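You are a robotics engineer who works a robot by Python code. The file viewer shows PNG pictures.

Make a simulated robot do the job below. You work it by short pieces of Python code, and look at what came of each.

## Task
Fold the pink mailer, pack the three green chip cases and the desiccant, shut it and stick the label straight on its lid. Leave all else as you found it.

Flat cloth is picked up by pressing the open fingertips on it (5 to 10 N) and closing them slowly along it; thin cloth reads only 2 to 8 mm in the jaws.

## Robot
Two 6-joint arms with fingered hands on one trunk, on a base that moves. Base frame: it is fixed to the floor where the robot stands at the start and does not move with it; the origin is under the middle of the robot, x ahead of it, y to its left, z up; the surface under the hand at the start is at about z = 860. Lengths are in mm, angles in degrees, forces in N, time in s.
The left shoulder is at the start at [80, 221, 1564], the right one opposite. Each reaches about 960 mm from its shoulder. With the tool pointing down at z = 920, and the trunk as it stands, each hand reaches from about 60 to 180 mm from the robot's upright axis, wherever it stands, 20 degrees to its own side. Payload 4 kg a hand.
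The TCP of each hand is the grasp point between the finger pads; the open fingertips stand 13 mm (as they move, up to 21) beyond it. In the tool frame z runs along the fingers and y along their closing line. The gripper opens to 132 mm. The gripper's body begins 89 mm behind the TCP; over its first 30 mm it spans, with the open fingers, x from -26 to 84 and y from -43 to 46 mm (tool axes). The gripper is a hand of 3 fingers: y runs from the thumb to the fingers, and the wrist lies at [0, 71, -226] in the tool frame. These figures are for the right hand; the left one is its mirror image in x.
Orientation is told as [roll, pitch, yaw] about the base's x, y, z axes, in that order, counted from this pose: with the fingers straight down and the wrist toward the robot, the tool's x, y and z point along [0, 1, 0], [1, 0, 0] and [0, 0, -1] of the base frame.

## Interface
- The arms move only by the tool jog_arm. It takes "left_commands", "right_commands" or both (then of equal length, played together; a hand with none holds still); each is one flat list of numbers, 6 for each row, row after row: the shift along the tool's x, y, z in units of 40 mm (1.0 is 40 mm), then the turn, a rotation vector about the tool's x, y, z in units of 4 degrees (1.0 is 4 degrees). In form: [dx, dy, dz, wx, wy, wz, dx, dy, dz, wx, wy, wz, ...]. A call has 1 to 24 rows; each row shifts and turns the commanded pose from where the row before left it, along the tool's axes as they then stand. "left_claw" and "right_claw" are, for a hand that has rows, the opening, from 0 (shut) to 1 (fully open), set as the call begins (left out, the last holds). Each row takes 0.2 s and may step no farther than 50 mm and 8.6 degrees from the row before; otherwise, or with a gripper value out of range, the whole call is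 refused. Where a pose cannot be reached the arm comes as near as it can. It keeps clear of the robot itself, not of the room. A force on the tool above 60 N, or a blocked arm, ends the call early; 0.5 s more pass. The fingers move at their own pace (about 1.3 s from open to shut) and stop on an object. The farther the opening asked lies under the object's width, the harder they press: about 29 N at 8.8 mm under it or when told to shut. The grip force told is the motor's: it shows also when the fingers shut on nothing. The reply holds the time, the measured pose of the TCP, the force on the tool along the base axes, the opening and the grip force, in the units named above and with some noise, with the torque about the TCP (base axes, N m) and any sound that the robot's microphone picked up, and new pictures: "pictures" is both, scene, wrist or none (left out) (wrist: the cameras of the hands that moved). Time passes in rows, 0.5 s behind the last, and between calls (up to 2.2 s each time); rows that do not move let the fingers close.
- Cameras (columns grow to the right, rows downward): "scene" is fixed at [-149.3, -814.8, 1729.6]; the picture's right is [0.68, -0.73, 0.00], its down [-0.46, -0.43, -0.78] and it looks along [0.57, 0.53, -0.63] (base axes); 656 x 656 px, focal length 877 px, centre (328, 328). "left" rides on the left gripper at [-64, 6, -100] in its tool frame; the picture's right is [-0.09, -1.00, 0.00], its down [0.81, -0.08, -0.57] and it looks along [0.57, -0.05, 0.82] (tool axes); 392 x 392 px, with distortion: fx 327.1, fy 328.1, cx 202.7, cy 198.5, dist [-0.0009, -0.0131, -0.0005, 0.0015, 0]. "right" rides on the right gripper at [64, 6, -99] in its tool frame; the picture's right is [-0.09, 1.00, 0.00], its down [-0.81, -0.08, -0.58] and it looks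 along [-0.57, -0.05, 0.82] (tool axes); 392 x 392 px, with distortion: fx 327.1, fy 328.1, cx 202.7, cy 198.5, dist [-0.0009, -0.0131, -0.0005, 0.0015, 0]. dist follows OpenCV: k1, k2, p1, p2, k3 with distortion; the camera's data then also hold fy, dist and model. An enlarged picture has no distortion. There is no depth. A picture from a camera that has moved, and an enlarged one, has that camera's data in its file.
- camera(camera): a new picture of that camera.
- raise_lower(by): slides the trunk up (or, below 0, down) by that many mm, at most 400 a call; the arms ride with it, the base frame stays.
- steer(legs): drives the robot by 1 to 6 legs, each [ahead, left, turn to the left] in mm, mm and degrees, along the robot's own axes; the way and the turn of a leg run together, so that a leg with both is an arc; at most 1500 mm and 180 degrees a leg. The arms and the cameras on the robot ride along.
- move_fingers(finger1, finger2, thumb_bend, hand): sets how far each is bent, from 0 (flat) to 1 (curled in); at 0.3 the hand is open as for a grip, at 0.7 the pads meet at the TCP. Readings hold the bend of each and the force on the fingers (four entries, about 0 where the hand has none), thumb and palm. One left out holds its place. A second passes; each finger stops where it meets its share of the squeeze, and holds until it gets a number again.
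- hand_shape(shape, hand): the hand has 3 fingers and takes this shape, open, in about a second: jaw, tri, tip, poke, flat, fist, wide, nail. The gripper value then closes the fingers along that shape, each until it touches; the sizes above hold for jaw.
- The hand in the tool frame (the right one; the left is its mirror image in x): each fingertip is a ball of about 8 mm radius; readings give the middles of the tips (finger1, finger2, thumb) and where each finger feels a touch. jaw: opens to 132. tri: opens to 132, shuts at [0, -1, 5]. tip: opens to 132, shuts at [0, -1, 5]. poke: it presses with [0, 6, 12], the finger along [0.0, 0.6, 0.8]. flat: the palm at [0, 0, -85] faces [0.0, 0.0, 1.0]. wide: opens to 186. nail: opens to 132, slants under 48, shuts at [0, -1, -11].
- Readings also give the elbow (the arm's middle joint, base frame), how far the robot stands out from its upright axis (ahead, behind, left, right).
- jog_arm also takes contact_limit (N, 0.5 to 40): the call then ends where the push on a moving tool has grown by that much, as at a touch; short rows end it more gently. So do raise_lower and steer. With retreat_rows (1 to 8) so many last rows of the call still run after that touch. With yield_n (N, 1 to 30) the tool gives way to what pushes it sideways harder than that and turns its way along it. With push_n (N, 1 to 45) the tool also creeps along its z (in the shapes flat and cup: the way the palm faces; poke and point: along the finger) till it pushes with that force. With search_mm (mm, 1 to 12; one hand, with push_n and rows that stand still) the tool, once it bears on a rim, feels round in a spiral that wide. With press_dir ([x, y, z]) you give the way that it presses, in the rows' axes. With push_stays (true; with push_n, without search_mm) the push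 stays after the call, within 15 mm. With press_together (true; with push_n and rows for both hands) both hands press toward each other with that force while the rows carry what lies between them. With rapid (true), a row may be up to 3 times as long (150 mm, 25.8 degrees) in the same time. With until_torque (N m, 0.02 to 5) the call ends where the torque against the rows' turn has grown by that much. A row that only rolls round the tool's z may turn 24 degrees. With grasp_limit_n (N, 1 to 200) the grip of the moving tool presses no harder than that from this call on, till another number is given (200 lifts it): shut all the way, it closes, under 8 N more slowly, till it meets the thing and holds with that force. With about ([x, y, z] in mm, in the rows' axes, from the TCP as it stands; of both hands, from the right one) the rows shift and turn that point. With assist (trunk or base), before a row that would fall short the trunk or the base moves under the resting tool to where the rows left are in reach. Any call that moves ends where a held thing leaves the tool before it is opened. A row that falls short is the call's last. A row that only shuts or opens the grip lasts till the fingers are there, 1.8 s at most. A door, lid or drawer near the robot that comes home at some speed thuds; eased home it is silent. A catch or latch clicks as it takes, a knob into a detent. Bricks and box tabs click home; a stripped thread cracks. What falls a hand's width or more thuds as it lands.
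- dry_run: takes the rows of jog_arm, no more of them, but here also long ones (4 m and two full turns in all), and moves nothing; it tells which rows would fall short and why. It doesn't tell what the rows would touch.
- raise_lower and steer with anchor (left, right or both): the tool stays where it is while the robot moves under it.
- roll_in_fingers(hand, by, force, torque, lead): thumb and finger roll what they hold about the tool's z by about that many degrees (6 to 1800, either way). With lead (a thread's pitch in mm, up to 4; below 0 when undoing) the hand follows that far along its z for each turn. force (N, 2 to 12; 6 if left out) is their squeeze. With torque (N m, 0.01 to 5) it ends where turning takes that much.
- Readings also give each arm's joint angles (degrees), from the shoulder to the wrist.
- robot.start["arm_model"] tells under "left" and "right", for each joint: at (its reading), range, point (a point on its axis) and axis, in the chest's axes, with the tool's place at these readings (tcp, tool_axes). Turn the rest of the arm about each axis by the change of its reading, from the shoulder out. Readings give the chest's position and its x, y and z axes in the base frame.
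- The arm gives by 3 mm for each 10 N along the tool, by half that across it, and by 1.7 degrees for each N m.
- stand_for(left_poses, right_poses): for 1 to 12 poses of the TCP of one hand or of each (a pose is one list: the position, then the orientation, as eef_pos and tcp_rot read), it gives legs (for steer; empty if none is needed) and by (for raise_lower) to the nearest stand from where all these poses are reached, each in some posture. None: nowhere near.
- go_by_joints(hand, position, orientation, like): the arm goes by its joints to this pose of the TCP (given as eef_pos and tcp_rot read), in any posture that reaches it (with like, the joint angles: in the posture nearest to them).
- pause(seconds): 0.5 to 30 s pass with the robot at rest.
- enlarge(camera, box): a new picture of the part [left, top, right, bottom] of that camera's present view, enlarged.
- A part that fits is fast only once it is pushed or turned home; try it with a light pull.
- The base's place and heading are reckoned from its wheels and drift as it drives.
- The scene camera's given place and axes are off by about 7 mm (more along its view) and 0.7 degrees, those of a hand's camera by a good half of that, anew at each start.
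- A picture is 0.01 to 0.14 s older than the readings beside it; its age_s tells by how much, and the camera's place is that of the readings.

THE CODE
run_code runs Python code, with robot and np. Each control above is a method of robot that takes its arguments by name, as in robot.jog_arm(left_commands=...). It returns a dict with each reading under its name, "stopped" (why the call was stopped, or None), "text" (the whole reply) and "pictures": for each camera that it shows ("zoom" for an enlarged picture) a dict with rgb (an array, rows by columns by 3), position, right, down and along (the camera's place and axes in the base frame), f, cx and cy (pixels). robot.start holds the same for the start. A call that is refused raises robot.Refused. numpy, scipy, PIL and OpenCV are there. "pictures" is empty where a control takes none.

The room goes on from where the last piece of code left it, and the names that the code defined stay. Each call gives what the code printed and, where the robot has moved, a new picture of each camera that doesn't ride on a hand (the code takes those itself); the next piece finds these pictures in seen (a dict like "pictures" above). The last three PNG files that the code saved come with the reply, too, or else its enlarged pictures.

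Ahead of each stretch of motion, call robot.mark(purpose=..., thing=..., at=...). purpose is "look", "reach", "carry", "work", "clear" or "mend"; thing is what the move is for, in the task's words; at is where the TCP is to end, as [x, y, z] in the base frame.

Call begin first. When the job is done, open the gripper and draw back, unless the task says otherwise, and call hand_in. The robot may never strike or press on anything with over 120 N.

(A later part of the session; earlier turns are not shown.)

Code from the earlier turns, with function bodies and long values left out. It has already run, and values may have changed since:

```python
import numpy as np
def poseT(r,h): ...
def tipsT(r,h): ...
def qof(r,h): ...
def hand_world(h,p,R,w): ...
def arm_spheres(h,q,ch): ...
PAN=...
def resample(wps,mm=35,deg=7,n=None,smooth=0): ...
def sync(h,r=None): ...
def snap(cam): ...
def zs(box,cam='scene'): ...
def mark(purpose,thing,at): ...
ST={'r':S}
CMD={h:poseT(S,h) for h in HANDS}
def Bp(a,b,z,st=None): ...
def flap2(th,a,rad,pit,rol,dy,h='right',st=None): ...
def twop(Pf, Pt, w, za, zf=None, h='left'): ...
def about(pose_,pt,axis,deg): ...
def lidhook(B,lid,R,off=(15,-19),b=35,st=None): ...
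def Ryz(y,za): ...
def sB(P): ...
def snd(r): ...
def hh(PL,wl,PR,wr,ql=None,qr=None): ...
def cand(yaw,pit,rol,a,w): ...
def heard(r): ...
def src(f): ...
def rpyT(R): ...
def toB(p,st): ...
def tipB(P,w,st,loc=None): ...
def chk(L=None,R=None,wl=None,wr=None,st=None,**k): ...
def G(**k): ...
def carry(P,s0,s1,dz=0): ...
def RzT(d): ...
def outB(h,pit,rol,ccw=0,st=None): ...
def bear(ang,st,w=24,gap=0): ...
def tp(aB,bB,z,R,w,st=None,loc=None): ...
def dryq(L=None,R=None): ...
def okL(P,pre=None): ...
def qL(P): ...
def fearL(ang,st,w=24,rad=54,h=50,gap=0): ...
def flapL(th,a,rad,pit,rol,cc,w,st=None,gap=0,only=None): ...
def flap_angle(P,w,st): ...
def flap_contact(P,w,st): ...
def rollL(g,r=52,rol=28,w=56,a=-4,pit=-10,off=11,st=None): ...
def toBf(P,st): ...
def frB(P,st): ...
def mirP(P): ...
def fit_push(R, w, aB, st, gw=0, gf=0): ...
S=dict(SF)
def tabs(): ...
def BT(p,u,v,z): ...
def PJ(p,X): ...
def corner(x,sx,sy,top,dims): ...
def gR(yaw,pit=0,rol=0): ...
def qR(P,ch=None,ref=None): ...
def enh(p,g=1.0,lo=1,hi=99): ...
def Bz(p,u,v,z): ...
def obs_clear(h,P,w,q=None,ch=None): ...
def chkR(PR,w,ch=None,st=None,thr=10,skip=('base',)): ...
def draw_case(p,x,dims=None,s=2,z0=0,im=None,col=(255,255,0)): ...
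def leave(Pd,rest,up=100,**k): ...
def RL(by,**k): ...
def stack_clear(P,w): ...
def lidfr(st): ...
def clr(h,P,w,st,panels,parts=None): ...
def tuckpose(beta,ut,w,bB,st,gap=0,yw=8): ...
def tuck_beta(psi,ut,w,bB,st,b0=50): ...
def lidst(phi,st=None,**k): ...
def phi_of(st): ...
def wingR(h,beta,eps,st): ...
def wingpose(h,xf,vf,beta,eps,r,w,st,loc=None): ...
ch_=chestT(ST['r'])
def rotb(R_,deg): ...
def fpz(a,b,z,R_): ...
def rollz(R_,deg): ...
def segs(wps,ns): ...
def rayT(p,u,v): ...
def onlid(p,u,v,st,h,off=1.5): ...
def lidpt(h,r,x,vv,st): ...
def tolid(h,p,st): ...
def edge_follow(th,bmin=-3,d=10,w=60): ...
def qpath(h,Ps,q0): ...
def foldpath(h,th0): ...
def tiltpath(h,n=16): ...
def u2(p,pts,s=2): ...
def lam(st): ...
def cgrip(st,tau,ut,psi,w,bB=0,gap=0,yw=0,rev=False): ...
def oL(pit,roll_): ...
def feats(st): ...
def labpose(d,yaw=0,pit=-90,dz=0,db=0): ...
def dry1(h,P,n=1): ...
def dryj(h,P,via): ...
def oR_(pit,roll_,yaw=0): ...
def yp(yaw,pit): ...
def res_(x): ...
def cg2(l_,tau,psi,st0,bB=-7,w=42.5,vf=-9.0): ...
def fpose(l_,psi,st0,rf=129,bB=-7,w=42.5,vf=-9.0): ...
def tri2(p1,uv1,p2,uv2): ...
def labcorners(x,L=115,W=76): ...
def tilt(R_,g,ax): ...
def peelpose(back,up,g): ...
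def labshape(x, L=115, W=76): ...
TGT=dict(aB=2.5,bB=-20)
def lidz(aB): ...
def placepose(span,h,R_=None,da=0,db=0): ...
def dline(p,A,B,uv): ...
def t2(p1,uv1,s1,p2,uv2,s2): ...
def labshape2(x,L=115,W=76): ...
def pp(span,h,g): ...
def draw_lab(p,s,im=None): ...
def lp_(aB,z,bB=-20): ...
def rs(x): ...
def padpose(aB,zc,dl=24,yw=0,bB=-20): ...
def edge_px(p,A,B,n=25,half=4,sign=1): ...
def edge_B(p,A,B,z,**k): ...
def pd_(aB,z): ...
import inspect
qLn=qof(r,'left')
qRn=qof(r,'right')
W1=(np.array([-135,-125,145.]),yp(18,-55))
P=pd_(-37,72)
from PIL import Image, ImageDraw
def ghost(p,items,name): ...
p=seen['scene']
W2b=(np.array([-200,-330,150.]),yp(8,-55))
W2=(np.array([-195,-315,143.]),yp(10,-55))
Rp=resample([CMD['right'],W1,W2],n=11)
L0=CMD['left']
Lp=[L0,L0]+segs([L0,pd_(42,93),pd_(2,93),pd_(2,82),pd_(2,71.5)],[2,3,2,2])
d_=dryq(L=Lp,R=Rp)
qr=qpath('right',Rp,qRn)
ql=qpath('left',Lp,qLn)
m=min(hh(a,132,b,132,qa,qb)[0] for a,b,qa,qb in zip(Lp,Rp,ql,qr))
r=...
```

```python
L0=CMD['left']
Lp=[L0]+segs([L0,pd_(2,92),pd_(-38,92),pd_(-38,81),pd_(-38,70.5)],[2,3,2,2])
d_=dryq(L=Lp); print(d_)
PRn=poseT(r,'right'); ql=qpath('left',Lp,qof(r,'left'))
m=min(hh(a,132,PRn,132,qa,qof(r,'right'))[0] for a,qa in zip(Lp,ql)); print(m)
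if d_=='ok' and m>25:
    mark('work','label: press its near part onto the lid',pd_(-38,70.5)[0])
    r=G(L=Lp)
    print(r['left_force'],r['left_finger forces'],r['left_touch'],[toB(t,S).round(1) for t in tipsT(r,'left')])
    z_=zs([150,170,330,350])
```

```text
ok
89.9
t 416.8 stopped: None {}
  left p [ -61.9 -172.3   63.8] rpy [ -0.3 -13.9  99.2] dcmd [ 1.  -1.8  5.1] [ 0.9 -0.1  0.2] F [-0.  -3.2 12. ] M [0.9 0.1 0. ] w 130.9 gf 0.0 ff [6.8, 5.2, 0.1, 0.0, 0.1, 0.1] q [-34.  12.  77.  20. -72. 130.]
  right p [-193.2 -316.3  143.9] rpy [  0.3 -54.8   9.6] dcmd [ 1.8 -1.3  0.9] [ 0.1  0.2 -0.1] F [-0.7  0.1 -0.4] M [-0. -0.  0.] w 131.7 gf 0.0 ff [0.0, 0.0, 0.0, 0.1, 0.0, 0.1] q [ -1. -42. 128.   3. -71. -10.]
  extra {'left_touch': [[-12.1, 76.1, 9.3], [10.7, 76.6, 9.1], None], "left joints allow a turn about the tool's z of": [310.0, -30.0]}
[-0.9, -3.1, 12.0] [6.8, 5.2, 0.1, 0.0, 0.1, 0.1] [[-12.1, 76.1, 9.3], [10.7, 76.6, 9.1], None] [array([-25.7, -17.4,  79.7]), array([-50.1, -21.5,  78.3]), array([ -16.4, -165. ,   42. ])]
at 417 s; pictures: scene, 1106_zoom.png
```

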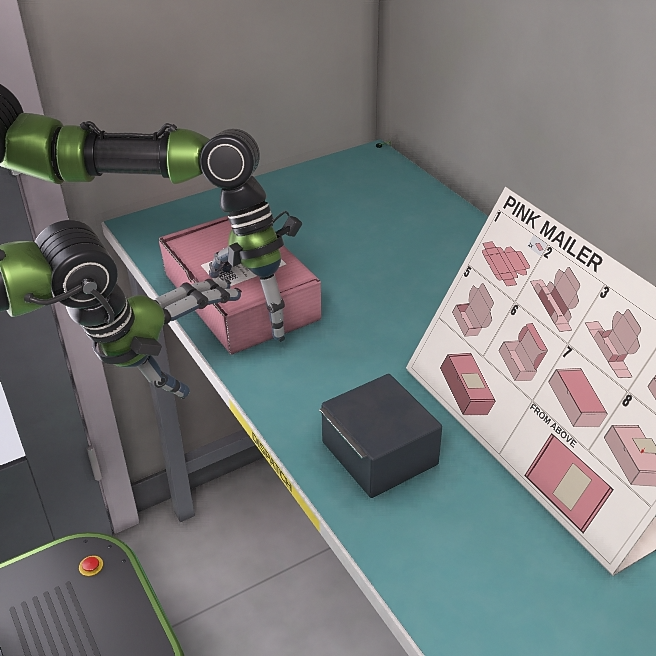

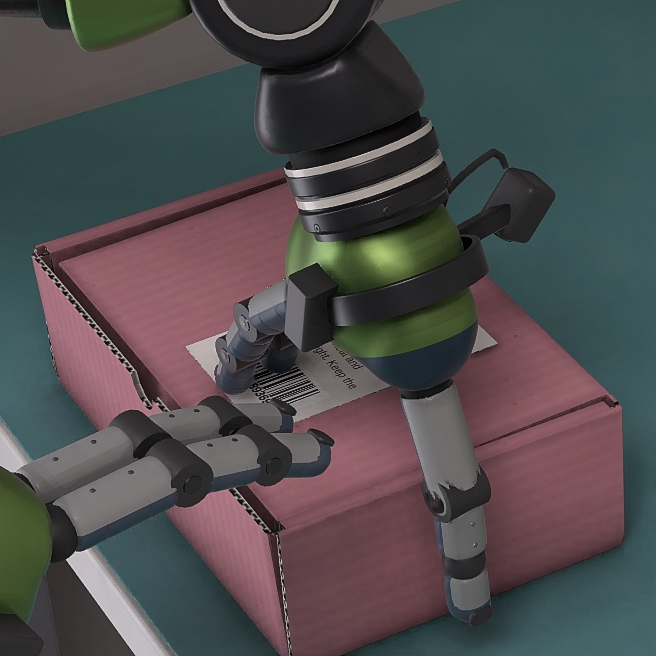

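```python
L0=CMD['left']
A1=pd_(-38,100); A2=pd_(-48,160); A3=(np.array([-150,-40,225.]),A2[1])
Lp=segs([L0,A1,A2,A3],[2,2,4])
d_=dryq(L=Lp); print(d_)
PRn=poseT(r,'right'); ql=qpath('left',Lp,qof(r,'left'))
for a,qa in zip(Lp,ql): print(a[0].round(0),qa.round(0),hh(a,132,PRn,132,qa,qof(r,'right')),clr('left',a,132,S,list(PAN.keys())),obs_clear('left',a,132))
ghost(seen['scene'],[('left',A3,132,(255,255,0))],'g.png')
```

```text
ok
[ -63. -170.   73.] [-33.  12.  78.  21. -73. 129.] (np.float64(90.8), np.str_('palm'), np.str_('f1tip')) ('f1tip', 3.5) {}
[ -63. -170.   88.] [-33.  12.  81.  20. -75. 130.] (np.float64(89.1), np.str_('palm'), np.str_('f1tip')) ('f1tip', 18.3) {}
[ -68. -171.  118.] [-33.  12.  87.  20. -80. 133.] (np.float64(87.2), np.str_('palm'), np.str_('f1tip')) ('thtip', 36.3) {}
[ -73. -171.  148.] [-34.  11.  92.  20. -85. 135.] (np.float64(86.0), np.str_('th'), np.str_('f1tip')) ('thtip', 56.3) {}
[ -92. -138.  167.] [-32.   7. 101.  20. -90. 134.] (np.float64(92.9), np.str_('th'), np.str_('f1tip')) ('thtip', 62.2) {}
[-111. -105.  187.] [-29.   3. 110.  21. -95. 133.] (np.float64(110.8), np.str_('th'), np.str_('f1tip')) ('thtip', 83.1) {}
[-131.  -73.  206.] [-26.  -1. 118.  22. -99. 132.] (np.float64(136.9), np.str_('th'), np.str_('f1tip')) ('thtip', 101.4) {}
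[-150.  -40.  225.] [ -22.   -5.  125.   24. -104.  130.] (np.float64(168.4), np.str_('th'), np.str_('f1tip')) ('thtip', 122.3) {}
at 417 s; pictures: scene, g.png
```

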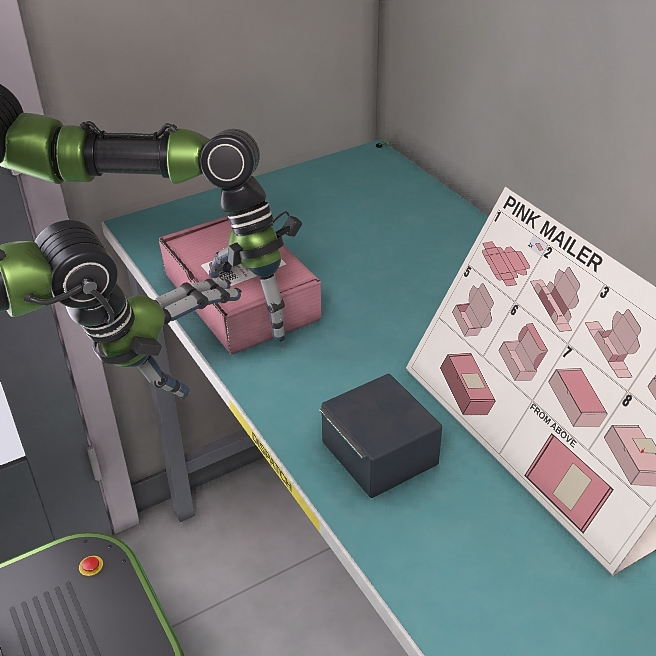

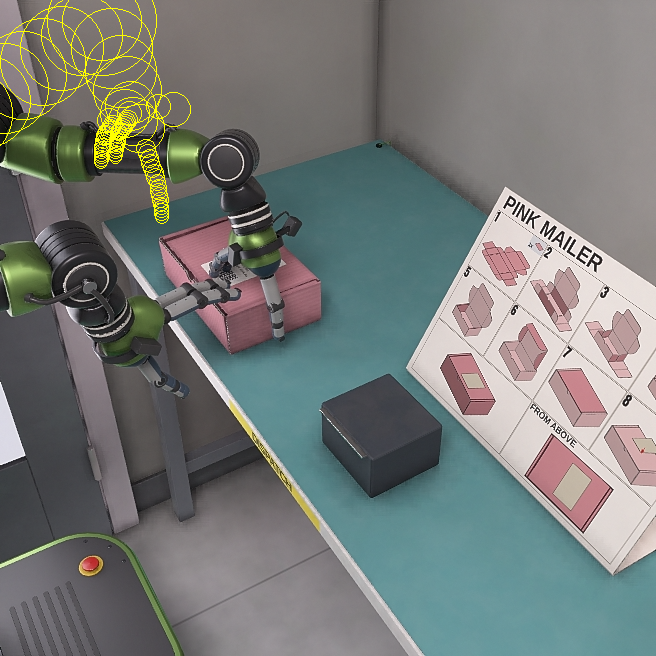

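```python
mark('clear','pink mailer: lift off the label and draw back',A3[0])
r=G(L=Lp)
z1=zs([150,190,330,370]); z2=zs([192,225,302,305])
pr=snap('right'); Image.fromarray(pr['rgb']).resize((784,784),Image.BICUBIC).save('r.png')
print(type(z2), list(z2.keys()) if isinstance(z2,dict) else '')
```

```text
t 419.2 stopped: None {}
  left p [-150.8  -39.5  219.5] rpy [ -0.  -12.5  99. ] dcmd [-0.8  0.5 -5.5] [-0.5 -0.1  0. ] F [-0.5  0.2 -0.4] M [-0.  0. -0.] w 131.7 gf 0.1 ff [0.1, 0.1, 0.0, 0.0, 0.0, 0.0] q [ -22.   -6.  125.   24. -103.  130.]
  right p [-193.6 -315.   143.7] rpy [  0.2 -54.7   9.6] dcmd [ 1.4 -0.   0.7] [ 0.1  0.3 -0.2] F [-0.2 -0.2 -0.5] M [-0. -0.  0.] w 131.7 gf 0.2 ff [0.1, 0.0, 0.0, 0.1, 0.0, 0.1] q [ -1. -42. 128.   3. -71. -10.]
  extra {"left joints allow a turn about the tool's z of": [20.0, -40.0]}
<class 'dict'> ['position', 'right', 'down', 'along', 'f', 'cx', 'cy', 'age_s', 'rgb']
at 419 s; pictures: scene, r.png
```

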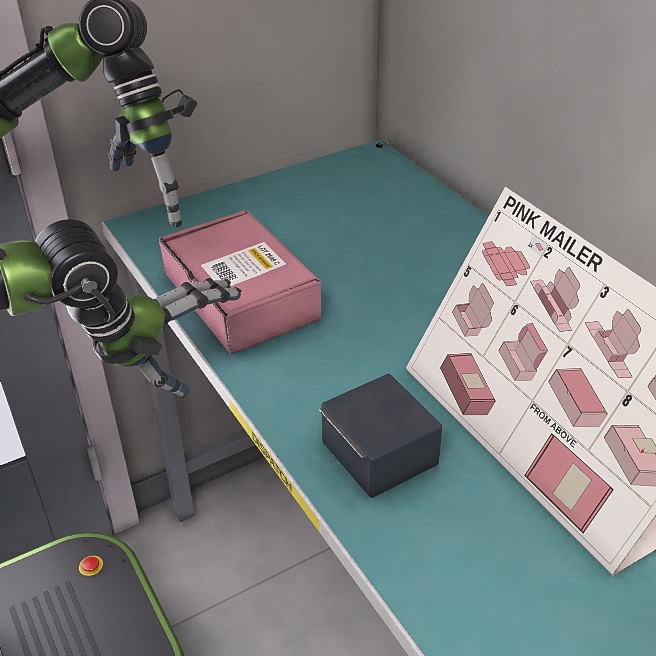

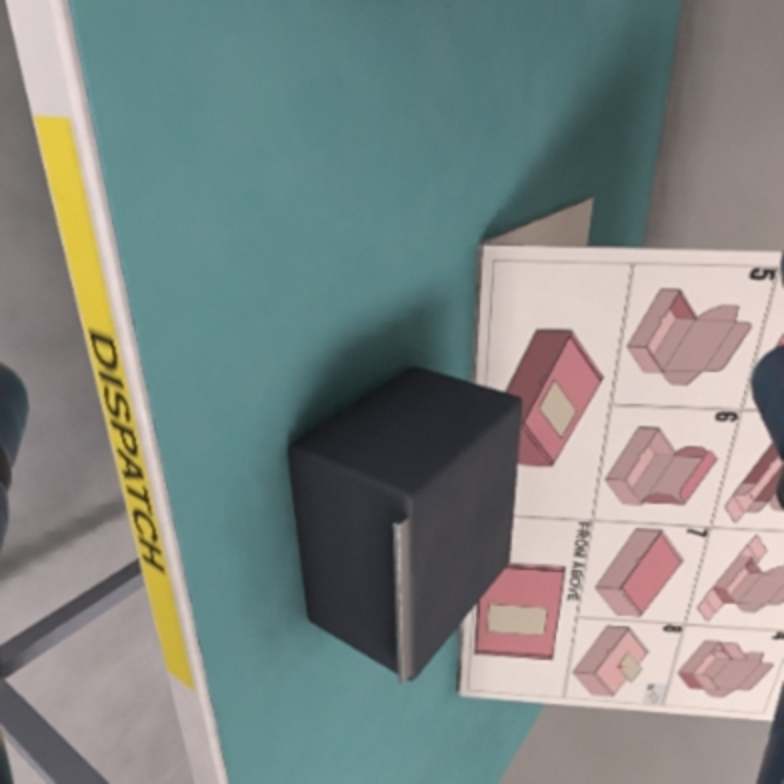

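```python
z1=zs([150,190,330,370]); Image.fromarray(z1['rgb']).save('a.png')
z2=zs([192,215,302,325]); Image.fromarray(z2['rgb']).save('b.png')
draw_lab(z2,1).save('c.png')
for sa,sb in ((-1,1),(1,1),(1,-1),(-1,-1)):
    print(np.round(PJ(z2,Bp(TGT['aB']+sa*57.5,TGT['bB']+sb*38,lidz(TGT['aB']+sa*57.5)+0.5,S)),0))
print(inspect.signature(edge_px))
```

```text
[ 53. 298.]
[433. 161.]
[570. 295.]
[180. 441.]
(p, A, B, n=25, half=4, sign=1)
at 419 s; pictures: a.png, b.png, c.png
```

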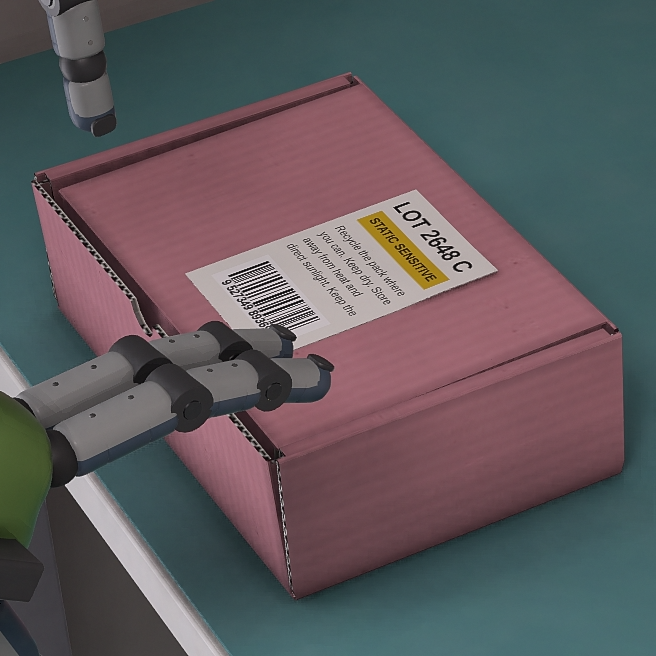

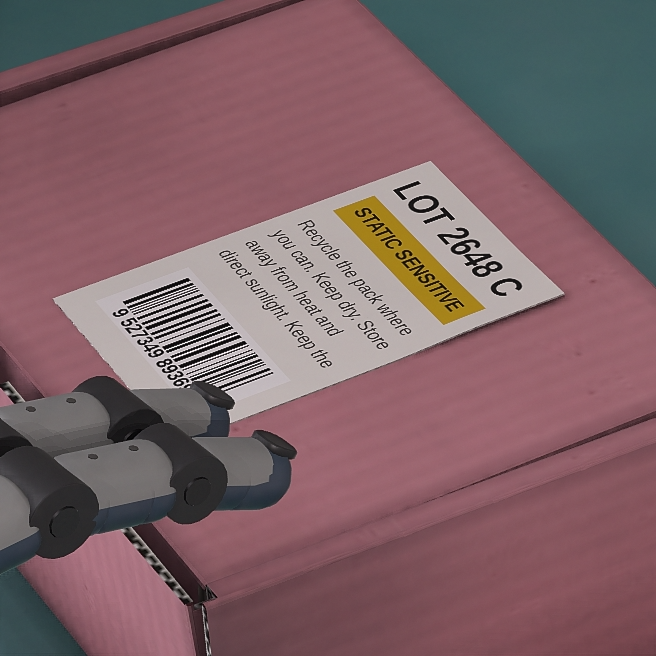

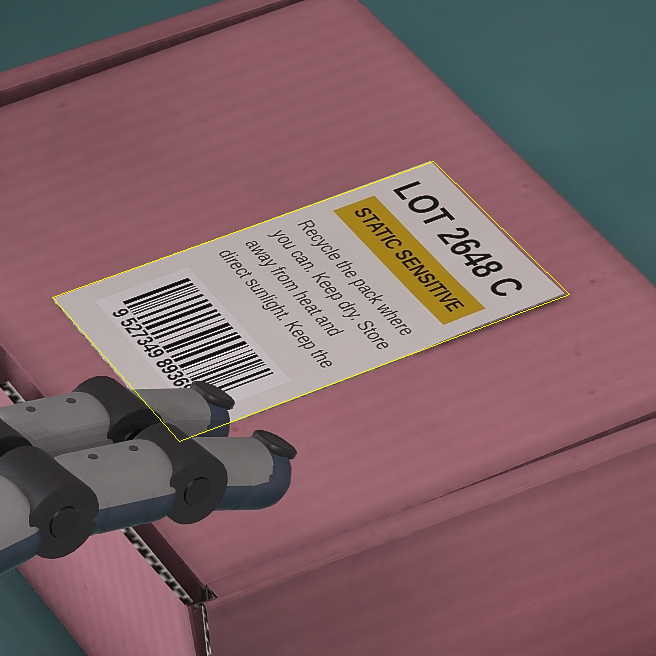

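```python
z3=zs([248,236,296,284]); Image.fromarray(z3['rgb']).save('a.png')
z4=zs([196,250,256,310]); Image.fromarray(z4['rgb']).save('b.png')
for nm,A,B,z,sg in [('left long',(75,290),(415,167),74,1),('right long',(270,408),(550,302),74,1),('far',(440,171),(555,285),75,1),('near',(62,307),(120,373),73,1)]:
    for sg in (1,-1):
        try: print(nm,sg,edge_B(z2,A,B,z,sign=sg))
        except Exception as e: print(nm,e)
print('lid back',[edge_B(z2,(370,15),(640,275),75,sign=s_) for s_ in (1,-1)])
```

```text
left long 1 (array([ 2.9, 18.9]), np.float64(1.67), 0.1)
left long -1 (array([ 2.9, 18.9]), np.float64(1.67), 0.1)
right long 1 (array([ 12.7, -56.8]), np.float64(2.4), 0.3)
right long -1 (array([ 12.7, -56.8]), np.float64(2.4), 0.3)
far 1 (array([ 59.5, -19.3]), np.float64(-0.26), 0.25)
far -1 (array([ 59.5, -19.3]), np.float64(-0.26), 0.25)
near 1 (array([-55.3,  -4.7]), np.float64(-0.74), 0.22)
near -1 (array([-55.3,  -4.7]), np.float64(-0.74), 0.22)
lid back [(array([81.3, 16.2]), np.float64(-0.26), 0.33), (array([81.3, 16.2]), np.float64(-0.26), 0.33)]
at 419 s; pictures: a.png, b.png
```

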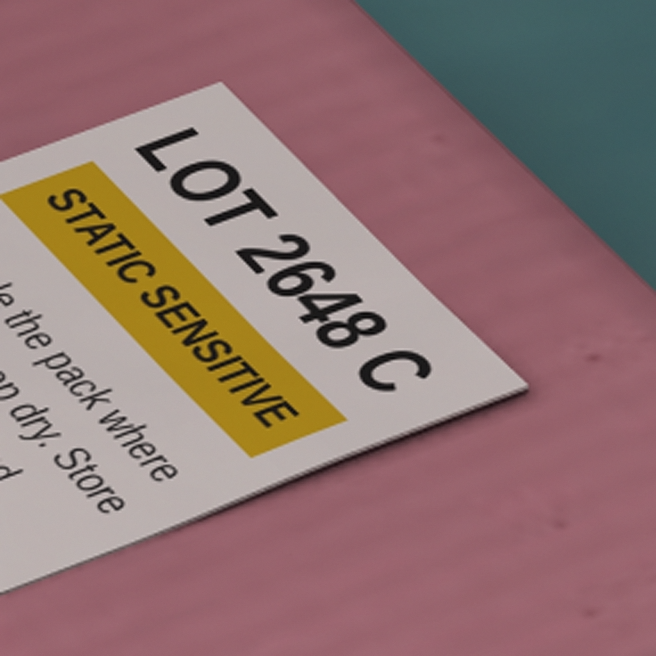

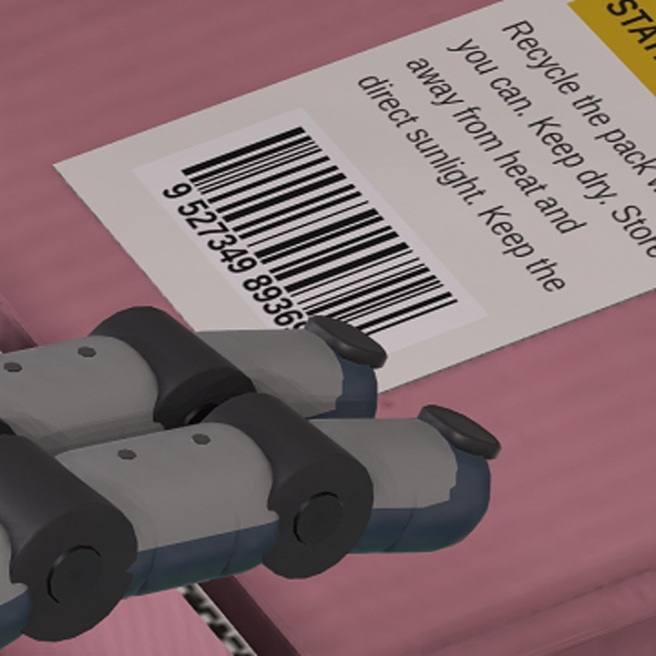

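```python
sync('left')
def pf_(z): return padpose(42,z,dl=13,yw=8,bB=-36)
L0=CMD['left']
Lp=resample([L0,pf_(165),pf_(105)],n=8)+segs([pf_(105),pf_(84),pf_(71)],[2,2])+[pf_(71)]*2
d_=dryq(L=Lp); print(d_)
PRn=poseT(r,'right'); ql=qpath('left',Lp,qof(r,'left'))
ok=True
for a,qa in zip(Lp,ql):
    h_=hh(a,132,PRn,132,qa,qof(r,'right')); c_=clr('left',a,132,S,list(PAN.keys()),['th']); o_=obs_clear('left',a,132)
    print(a[0].round(0),qa.round(0),h_[0],c_,o_)
    ok&=h_[0]>30 and c_[1]>15
if d_=='ok' and ok:
    mark('work','label: press its far corner down onto the lid',pf_(71)[0])
    r=G(L=Lp)
    print(r['left_force'],r['left_finger forces'],r['left_touch'],[toB(t,S).round(1) for t in tipsT(r,'left')])
    z3=zs([248,236,296,284]); Image.fromarray(z3['rgb']).save('a.png')
    z1=zs([150,190,330,370]); Image.fromarray(z1['rgb']).save('b.png')
```

```text
ok
[-124.  -62.  209.] [ -24.   -1.  118.   23. -100.  131.] 147.5 ('thtip', 105.3) {}
[-98. -85. 199.] [-25.   3. 111.  23. -98. 131.] 133.5 ('thtip', 97.1) {}
[ -71. -108.  188.] [-26.   8. 104.  22. -95. 131.] 127.5 ('thtip', 84.3) {}
[ -45. -131.  178.] [-28.  13.  96.  22. -91. 131.] 130.2 ('thtip', 72.4) {}
[ -19. -154.  167.] [-29.  18.  87.  21. -87. 130.] 140.4 ('thtip', 66.0) {}
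[   8. -177.  157.] [-29.  23.  77.  21. -83. 129.] 154.9 ('thtip', 67.9) {}
[  17. -185.  130.] [-30.  25.  70.  21. -78. 128.] 153.2 ('thtip', 55.9) {}
[  17. -185.   93.] [-30.  26.  63.  22. -72. 125.] 150.1 ('th', 46.3) {}
[  17. -185.   83.] [-30.  26.  60.  22. -70. 124.] 149.5 ('th', 46.2) {}
[  17. -185.   72.] [-30.  26.  58.  22. -68. 123.] 147.9 ('th', 46.2) {}
[  17. -185.   66.] [-30.  27.  56.  23. -67. 123.] 147.1 ('th', 45.9) {}
[  17. -185.   59.] [-30.  27.  54.  23. -66. 122.] 146.6 ('th', 45.5) {}
[  17. -185.   59.] [-30.  27.  54.  23. -66. 122.] 146.6 ('th', 45.5) {}
[  17. -185.   59.] [-30.  27.  54.  23. -66. 122.] 146.6 ('th', 45.5) {}
t 422.6 stopped: None {}
  left p [  20.2 -187.6   65.4] rpy [ -0.2 -14.3  98.9] dcmd [ 2.8 -2.5  6.2] [ 1.3  0.  -0.1] F [-0.1 -2.3 11.4] M [0.9 0.1 0.1] w 131.5 gf 0.1 ff [6.4, 5.2, 0.0, 0.1, 0.1, 0.1] q [-30.  27.  56.  21. -68. 124.]
  right p [-192.9 -314.5  143.9] rpy [  0.3 -54.8   9.6] dcmd [2.1 0.5 0.9] [ 0.1  0.2 -0.1] F [-0.4 -0.4 -0.5] M [-0.  -0.1  0. ] w 131.7 gf 0.1 ff [0.0, 0.0, 0.1, 0.0, 0.0, 0.1] q [ -1. -42. 128.   3. -71. -10.]
  extra {'left_mean force': [-1.69, -2.69, 10.11], 'left_touch': [[-12.5, 75.0, 10.0], [11.1, 74.7, 10.8], None], 'right_mean force': [0.04, -0.06, -0.22], "left joints allow a turn about the tool's z of": [50.0, -40.0]}
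[-0.7, -2.2, 11.4] [6.4, 5.2, 0.0, 0.1, 0.1, 0.1] [[-12.5, 75.0, 10.0], [11.1, 74.7, 10.8], None] [array([ 56.1, -35.8,  79.4]), array([ 32.7, -38.3,  79.3]), array([  65. , -181.6,   43.1])]
at 423 s; pictures: scene, a.png, b.png
```

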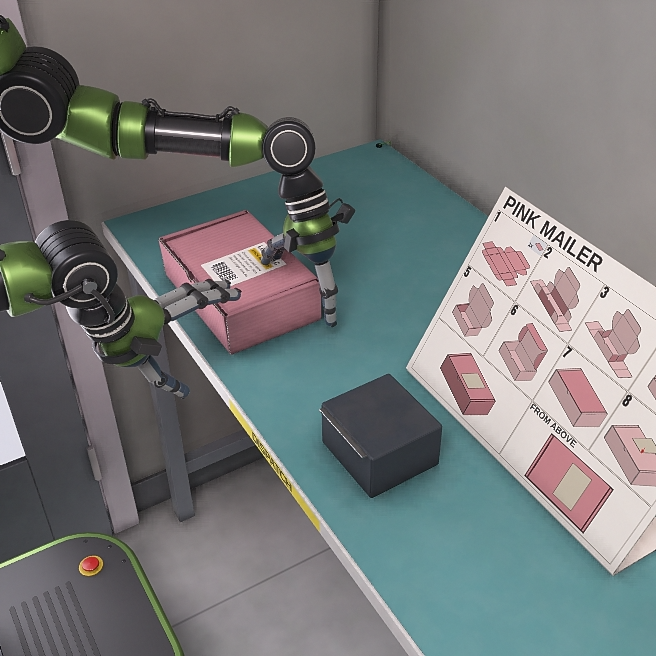

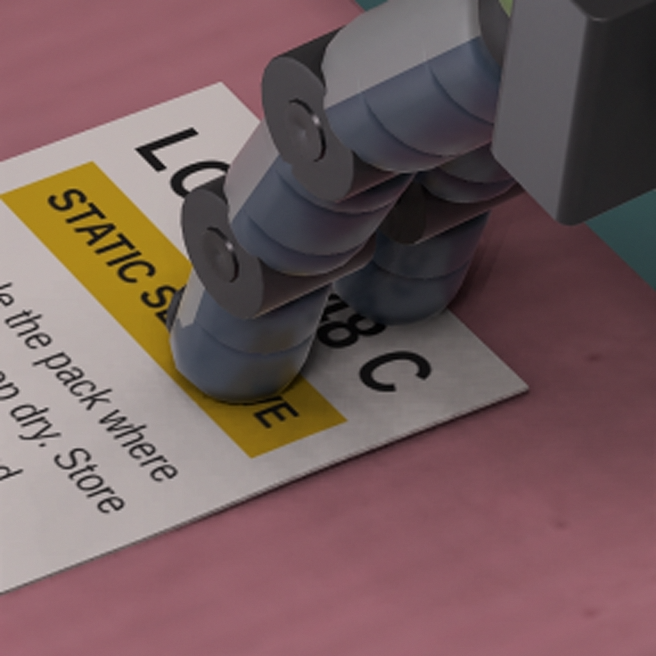

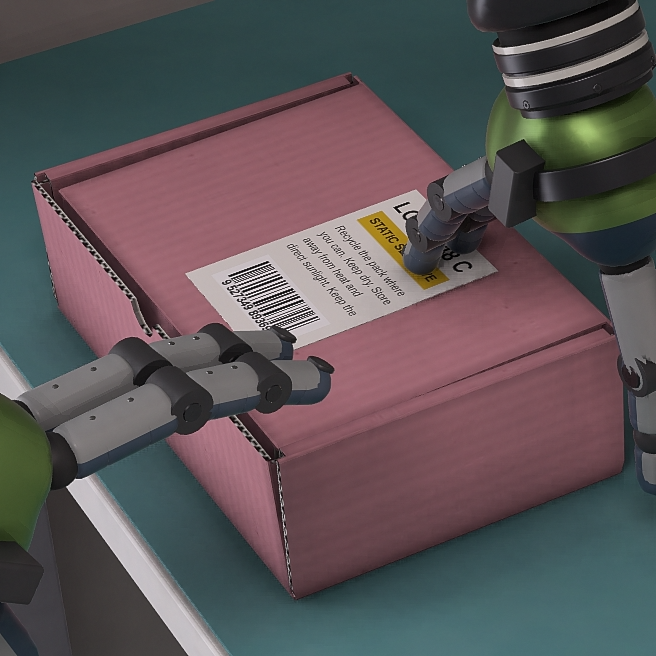

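```python
L0=CMD['left']
A3=(np.array([-150,-40,225.]),pf_(100)[1])
Lp=segs([L0,pf_(100)],[2])+resample([pf_(100),pf_(160),A3],n=8)
d_=dryq(L=Lp); print(d_)
PRn=poseT(r,'right'); ql=qpath('left',Lp,qof(r,'left'))
ok=True
for a,qa in zip(Lp,ql):
    h_=hh(a,132,PRn,132,qa,qof(r,'right')); c_=clr('left',a,132,S,list(PAN.keys()),['th']); o_=obs_clear('left',a,132)
    ok&=h_[0]>30 and c_[1]>15 and not o_
print(ok)
if d_=='ok' and ok:
    mark('clear','pink mailer: lift off the label and draw back',A3[0])
    r=G(L=Lp)
    z3=zs([248,236,296,284]); Image.fromarray(z3['rgb']).save('a.png')
    z1=zs([150,190,330,370]); Image.fromarray(z1['rgb']).save('b.png')
    pl=snap('left'); Image.fromarray(pl['rgb']).resize((784,784),Image.BICUBIC).save('l.png')
```

```text
ok
True
t 426.0 stopped: None {}
  left p [-149.5  -39.3  226. ] rpy [  0.1 -13.1  98.7] dcmd [0.5 0.7 1. ] [ 0.1  0.1 -0.2] F [-0.4 -0.2  0.1] M [-0. -0. -0.] w 131.1 gf 0.1 ff [0.1, 0.0, 0.0, 0.0, 0.0, 0.1] q [ -22.   -5.  126.   24. -104.  131.]
  right p [-192.8 -314.9  144.4] rpy [  0.2 -54.7   9.6] dcmd [2.2 0.1 1.4] [ 0.1  0.3 -0.2] F [-0.2 -0.2 -0.1] M [0. 0. 0.] w 131.7 gf 0.0 ff [0.1, 0.1, 0.1, 0.1, 0.1, 0.0] q [ -1. -42. 128.   3. -71. -10.]
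  extra {"left joints allow a turn about the tool's z of": [20.0, -40.0]}
at 426 s; pictures: scene, a.png, b.png, l.png
```

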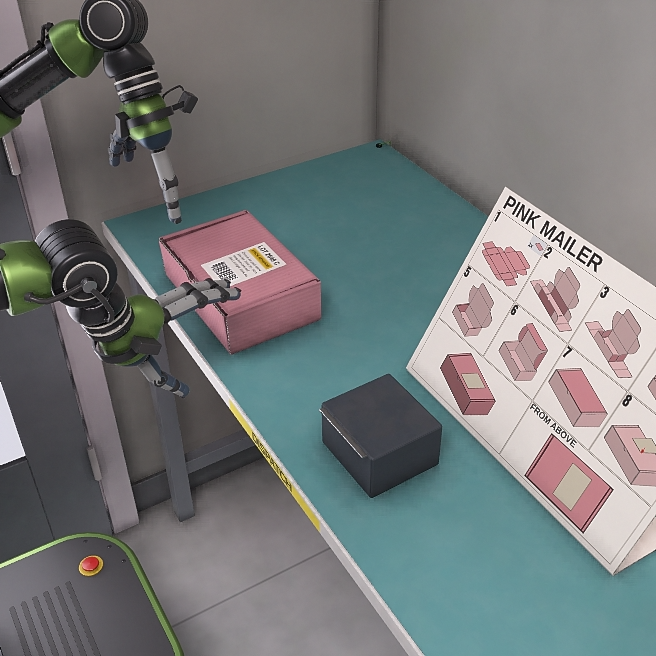

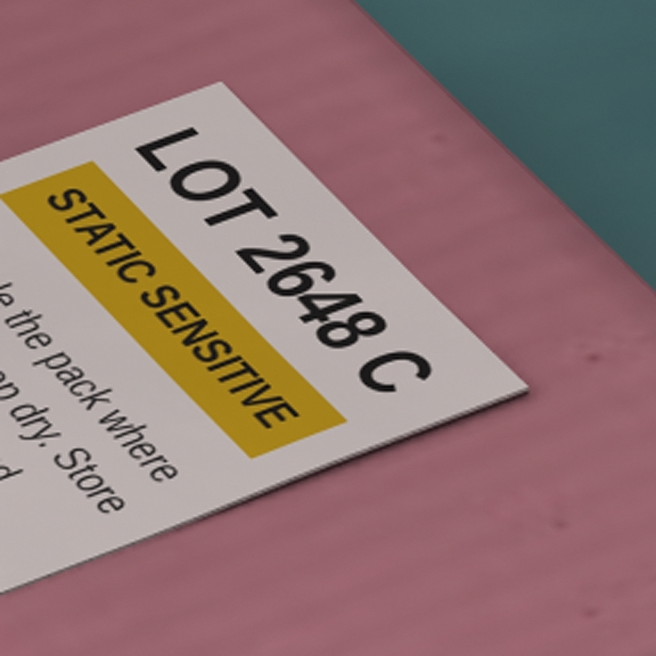

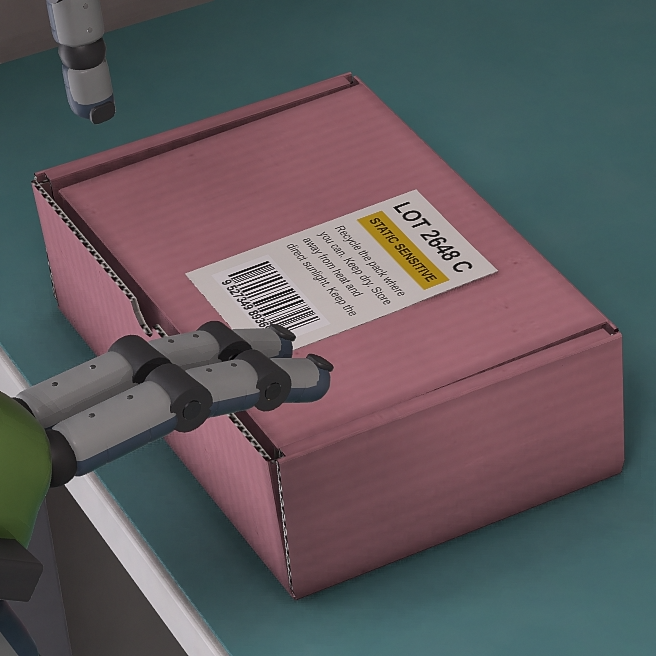

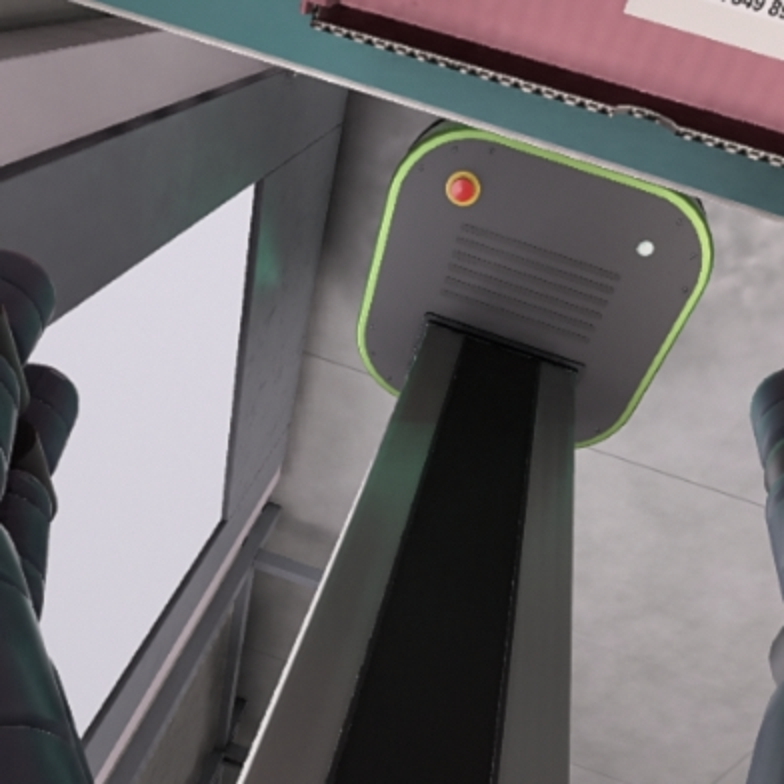

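```python
p0=robot.start['pictures']['scene']['rgb']; p1=snap('scene')['rgb']
Image.fromarray(np.hstack([p0,p1])).save('cmp.png')
d=np.abs(p0.astype(int)-p1.astype(int)).max(2); Image.fromarray(np.clip(d*3,0,255).astype(np.uint8)).save('diff.png')
```

```text
at 426 s; pictures: cmp.png, diff.png
```

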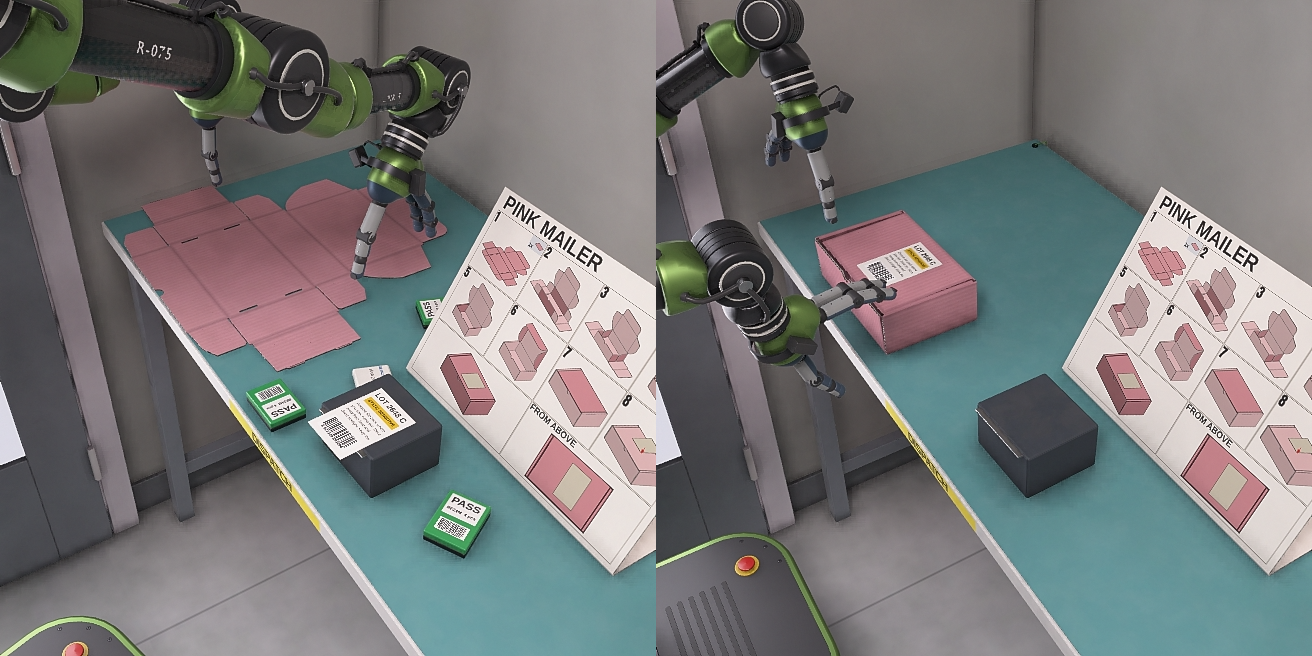

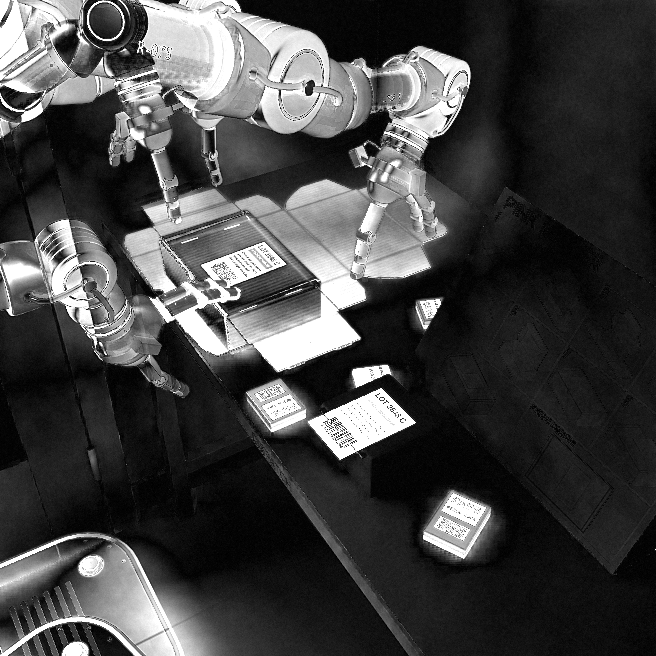

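Request:
hand_in()

```text
Handed in.
```

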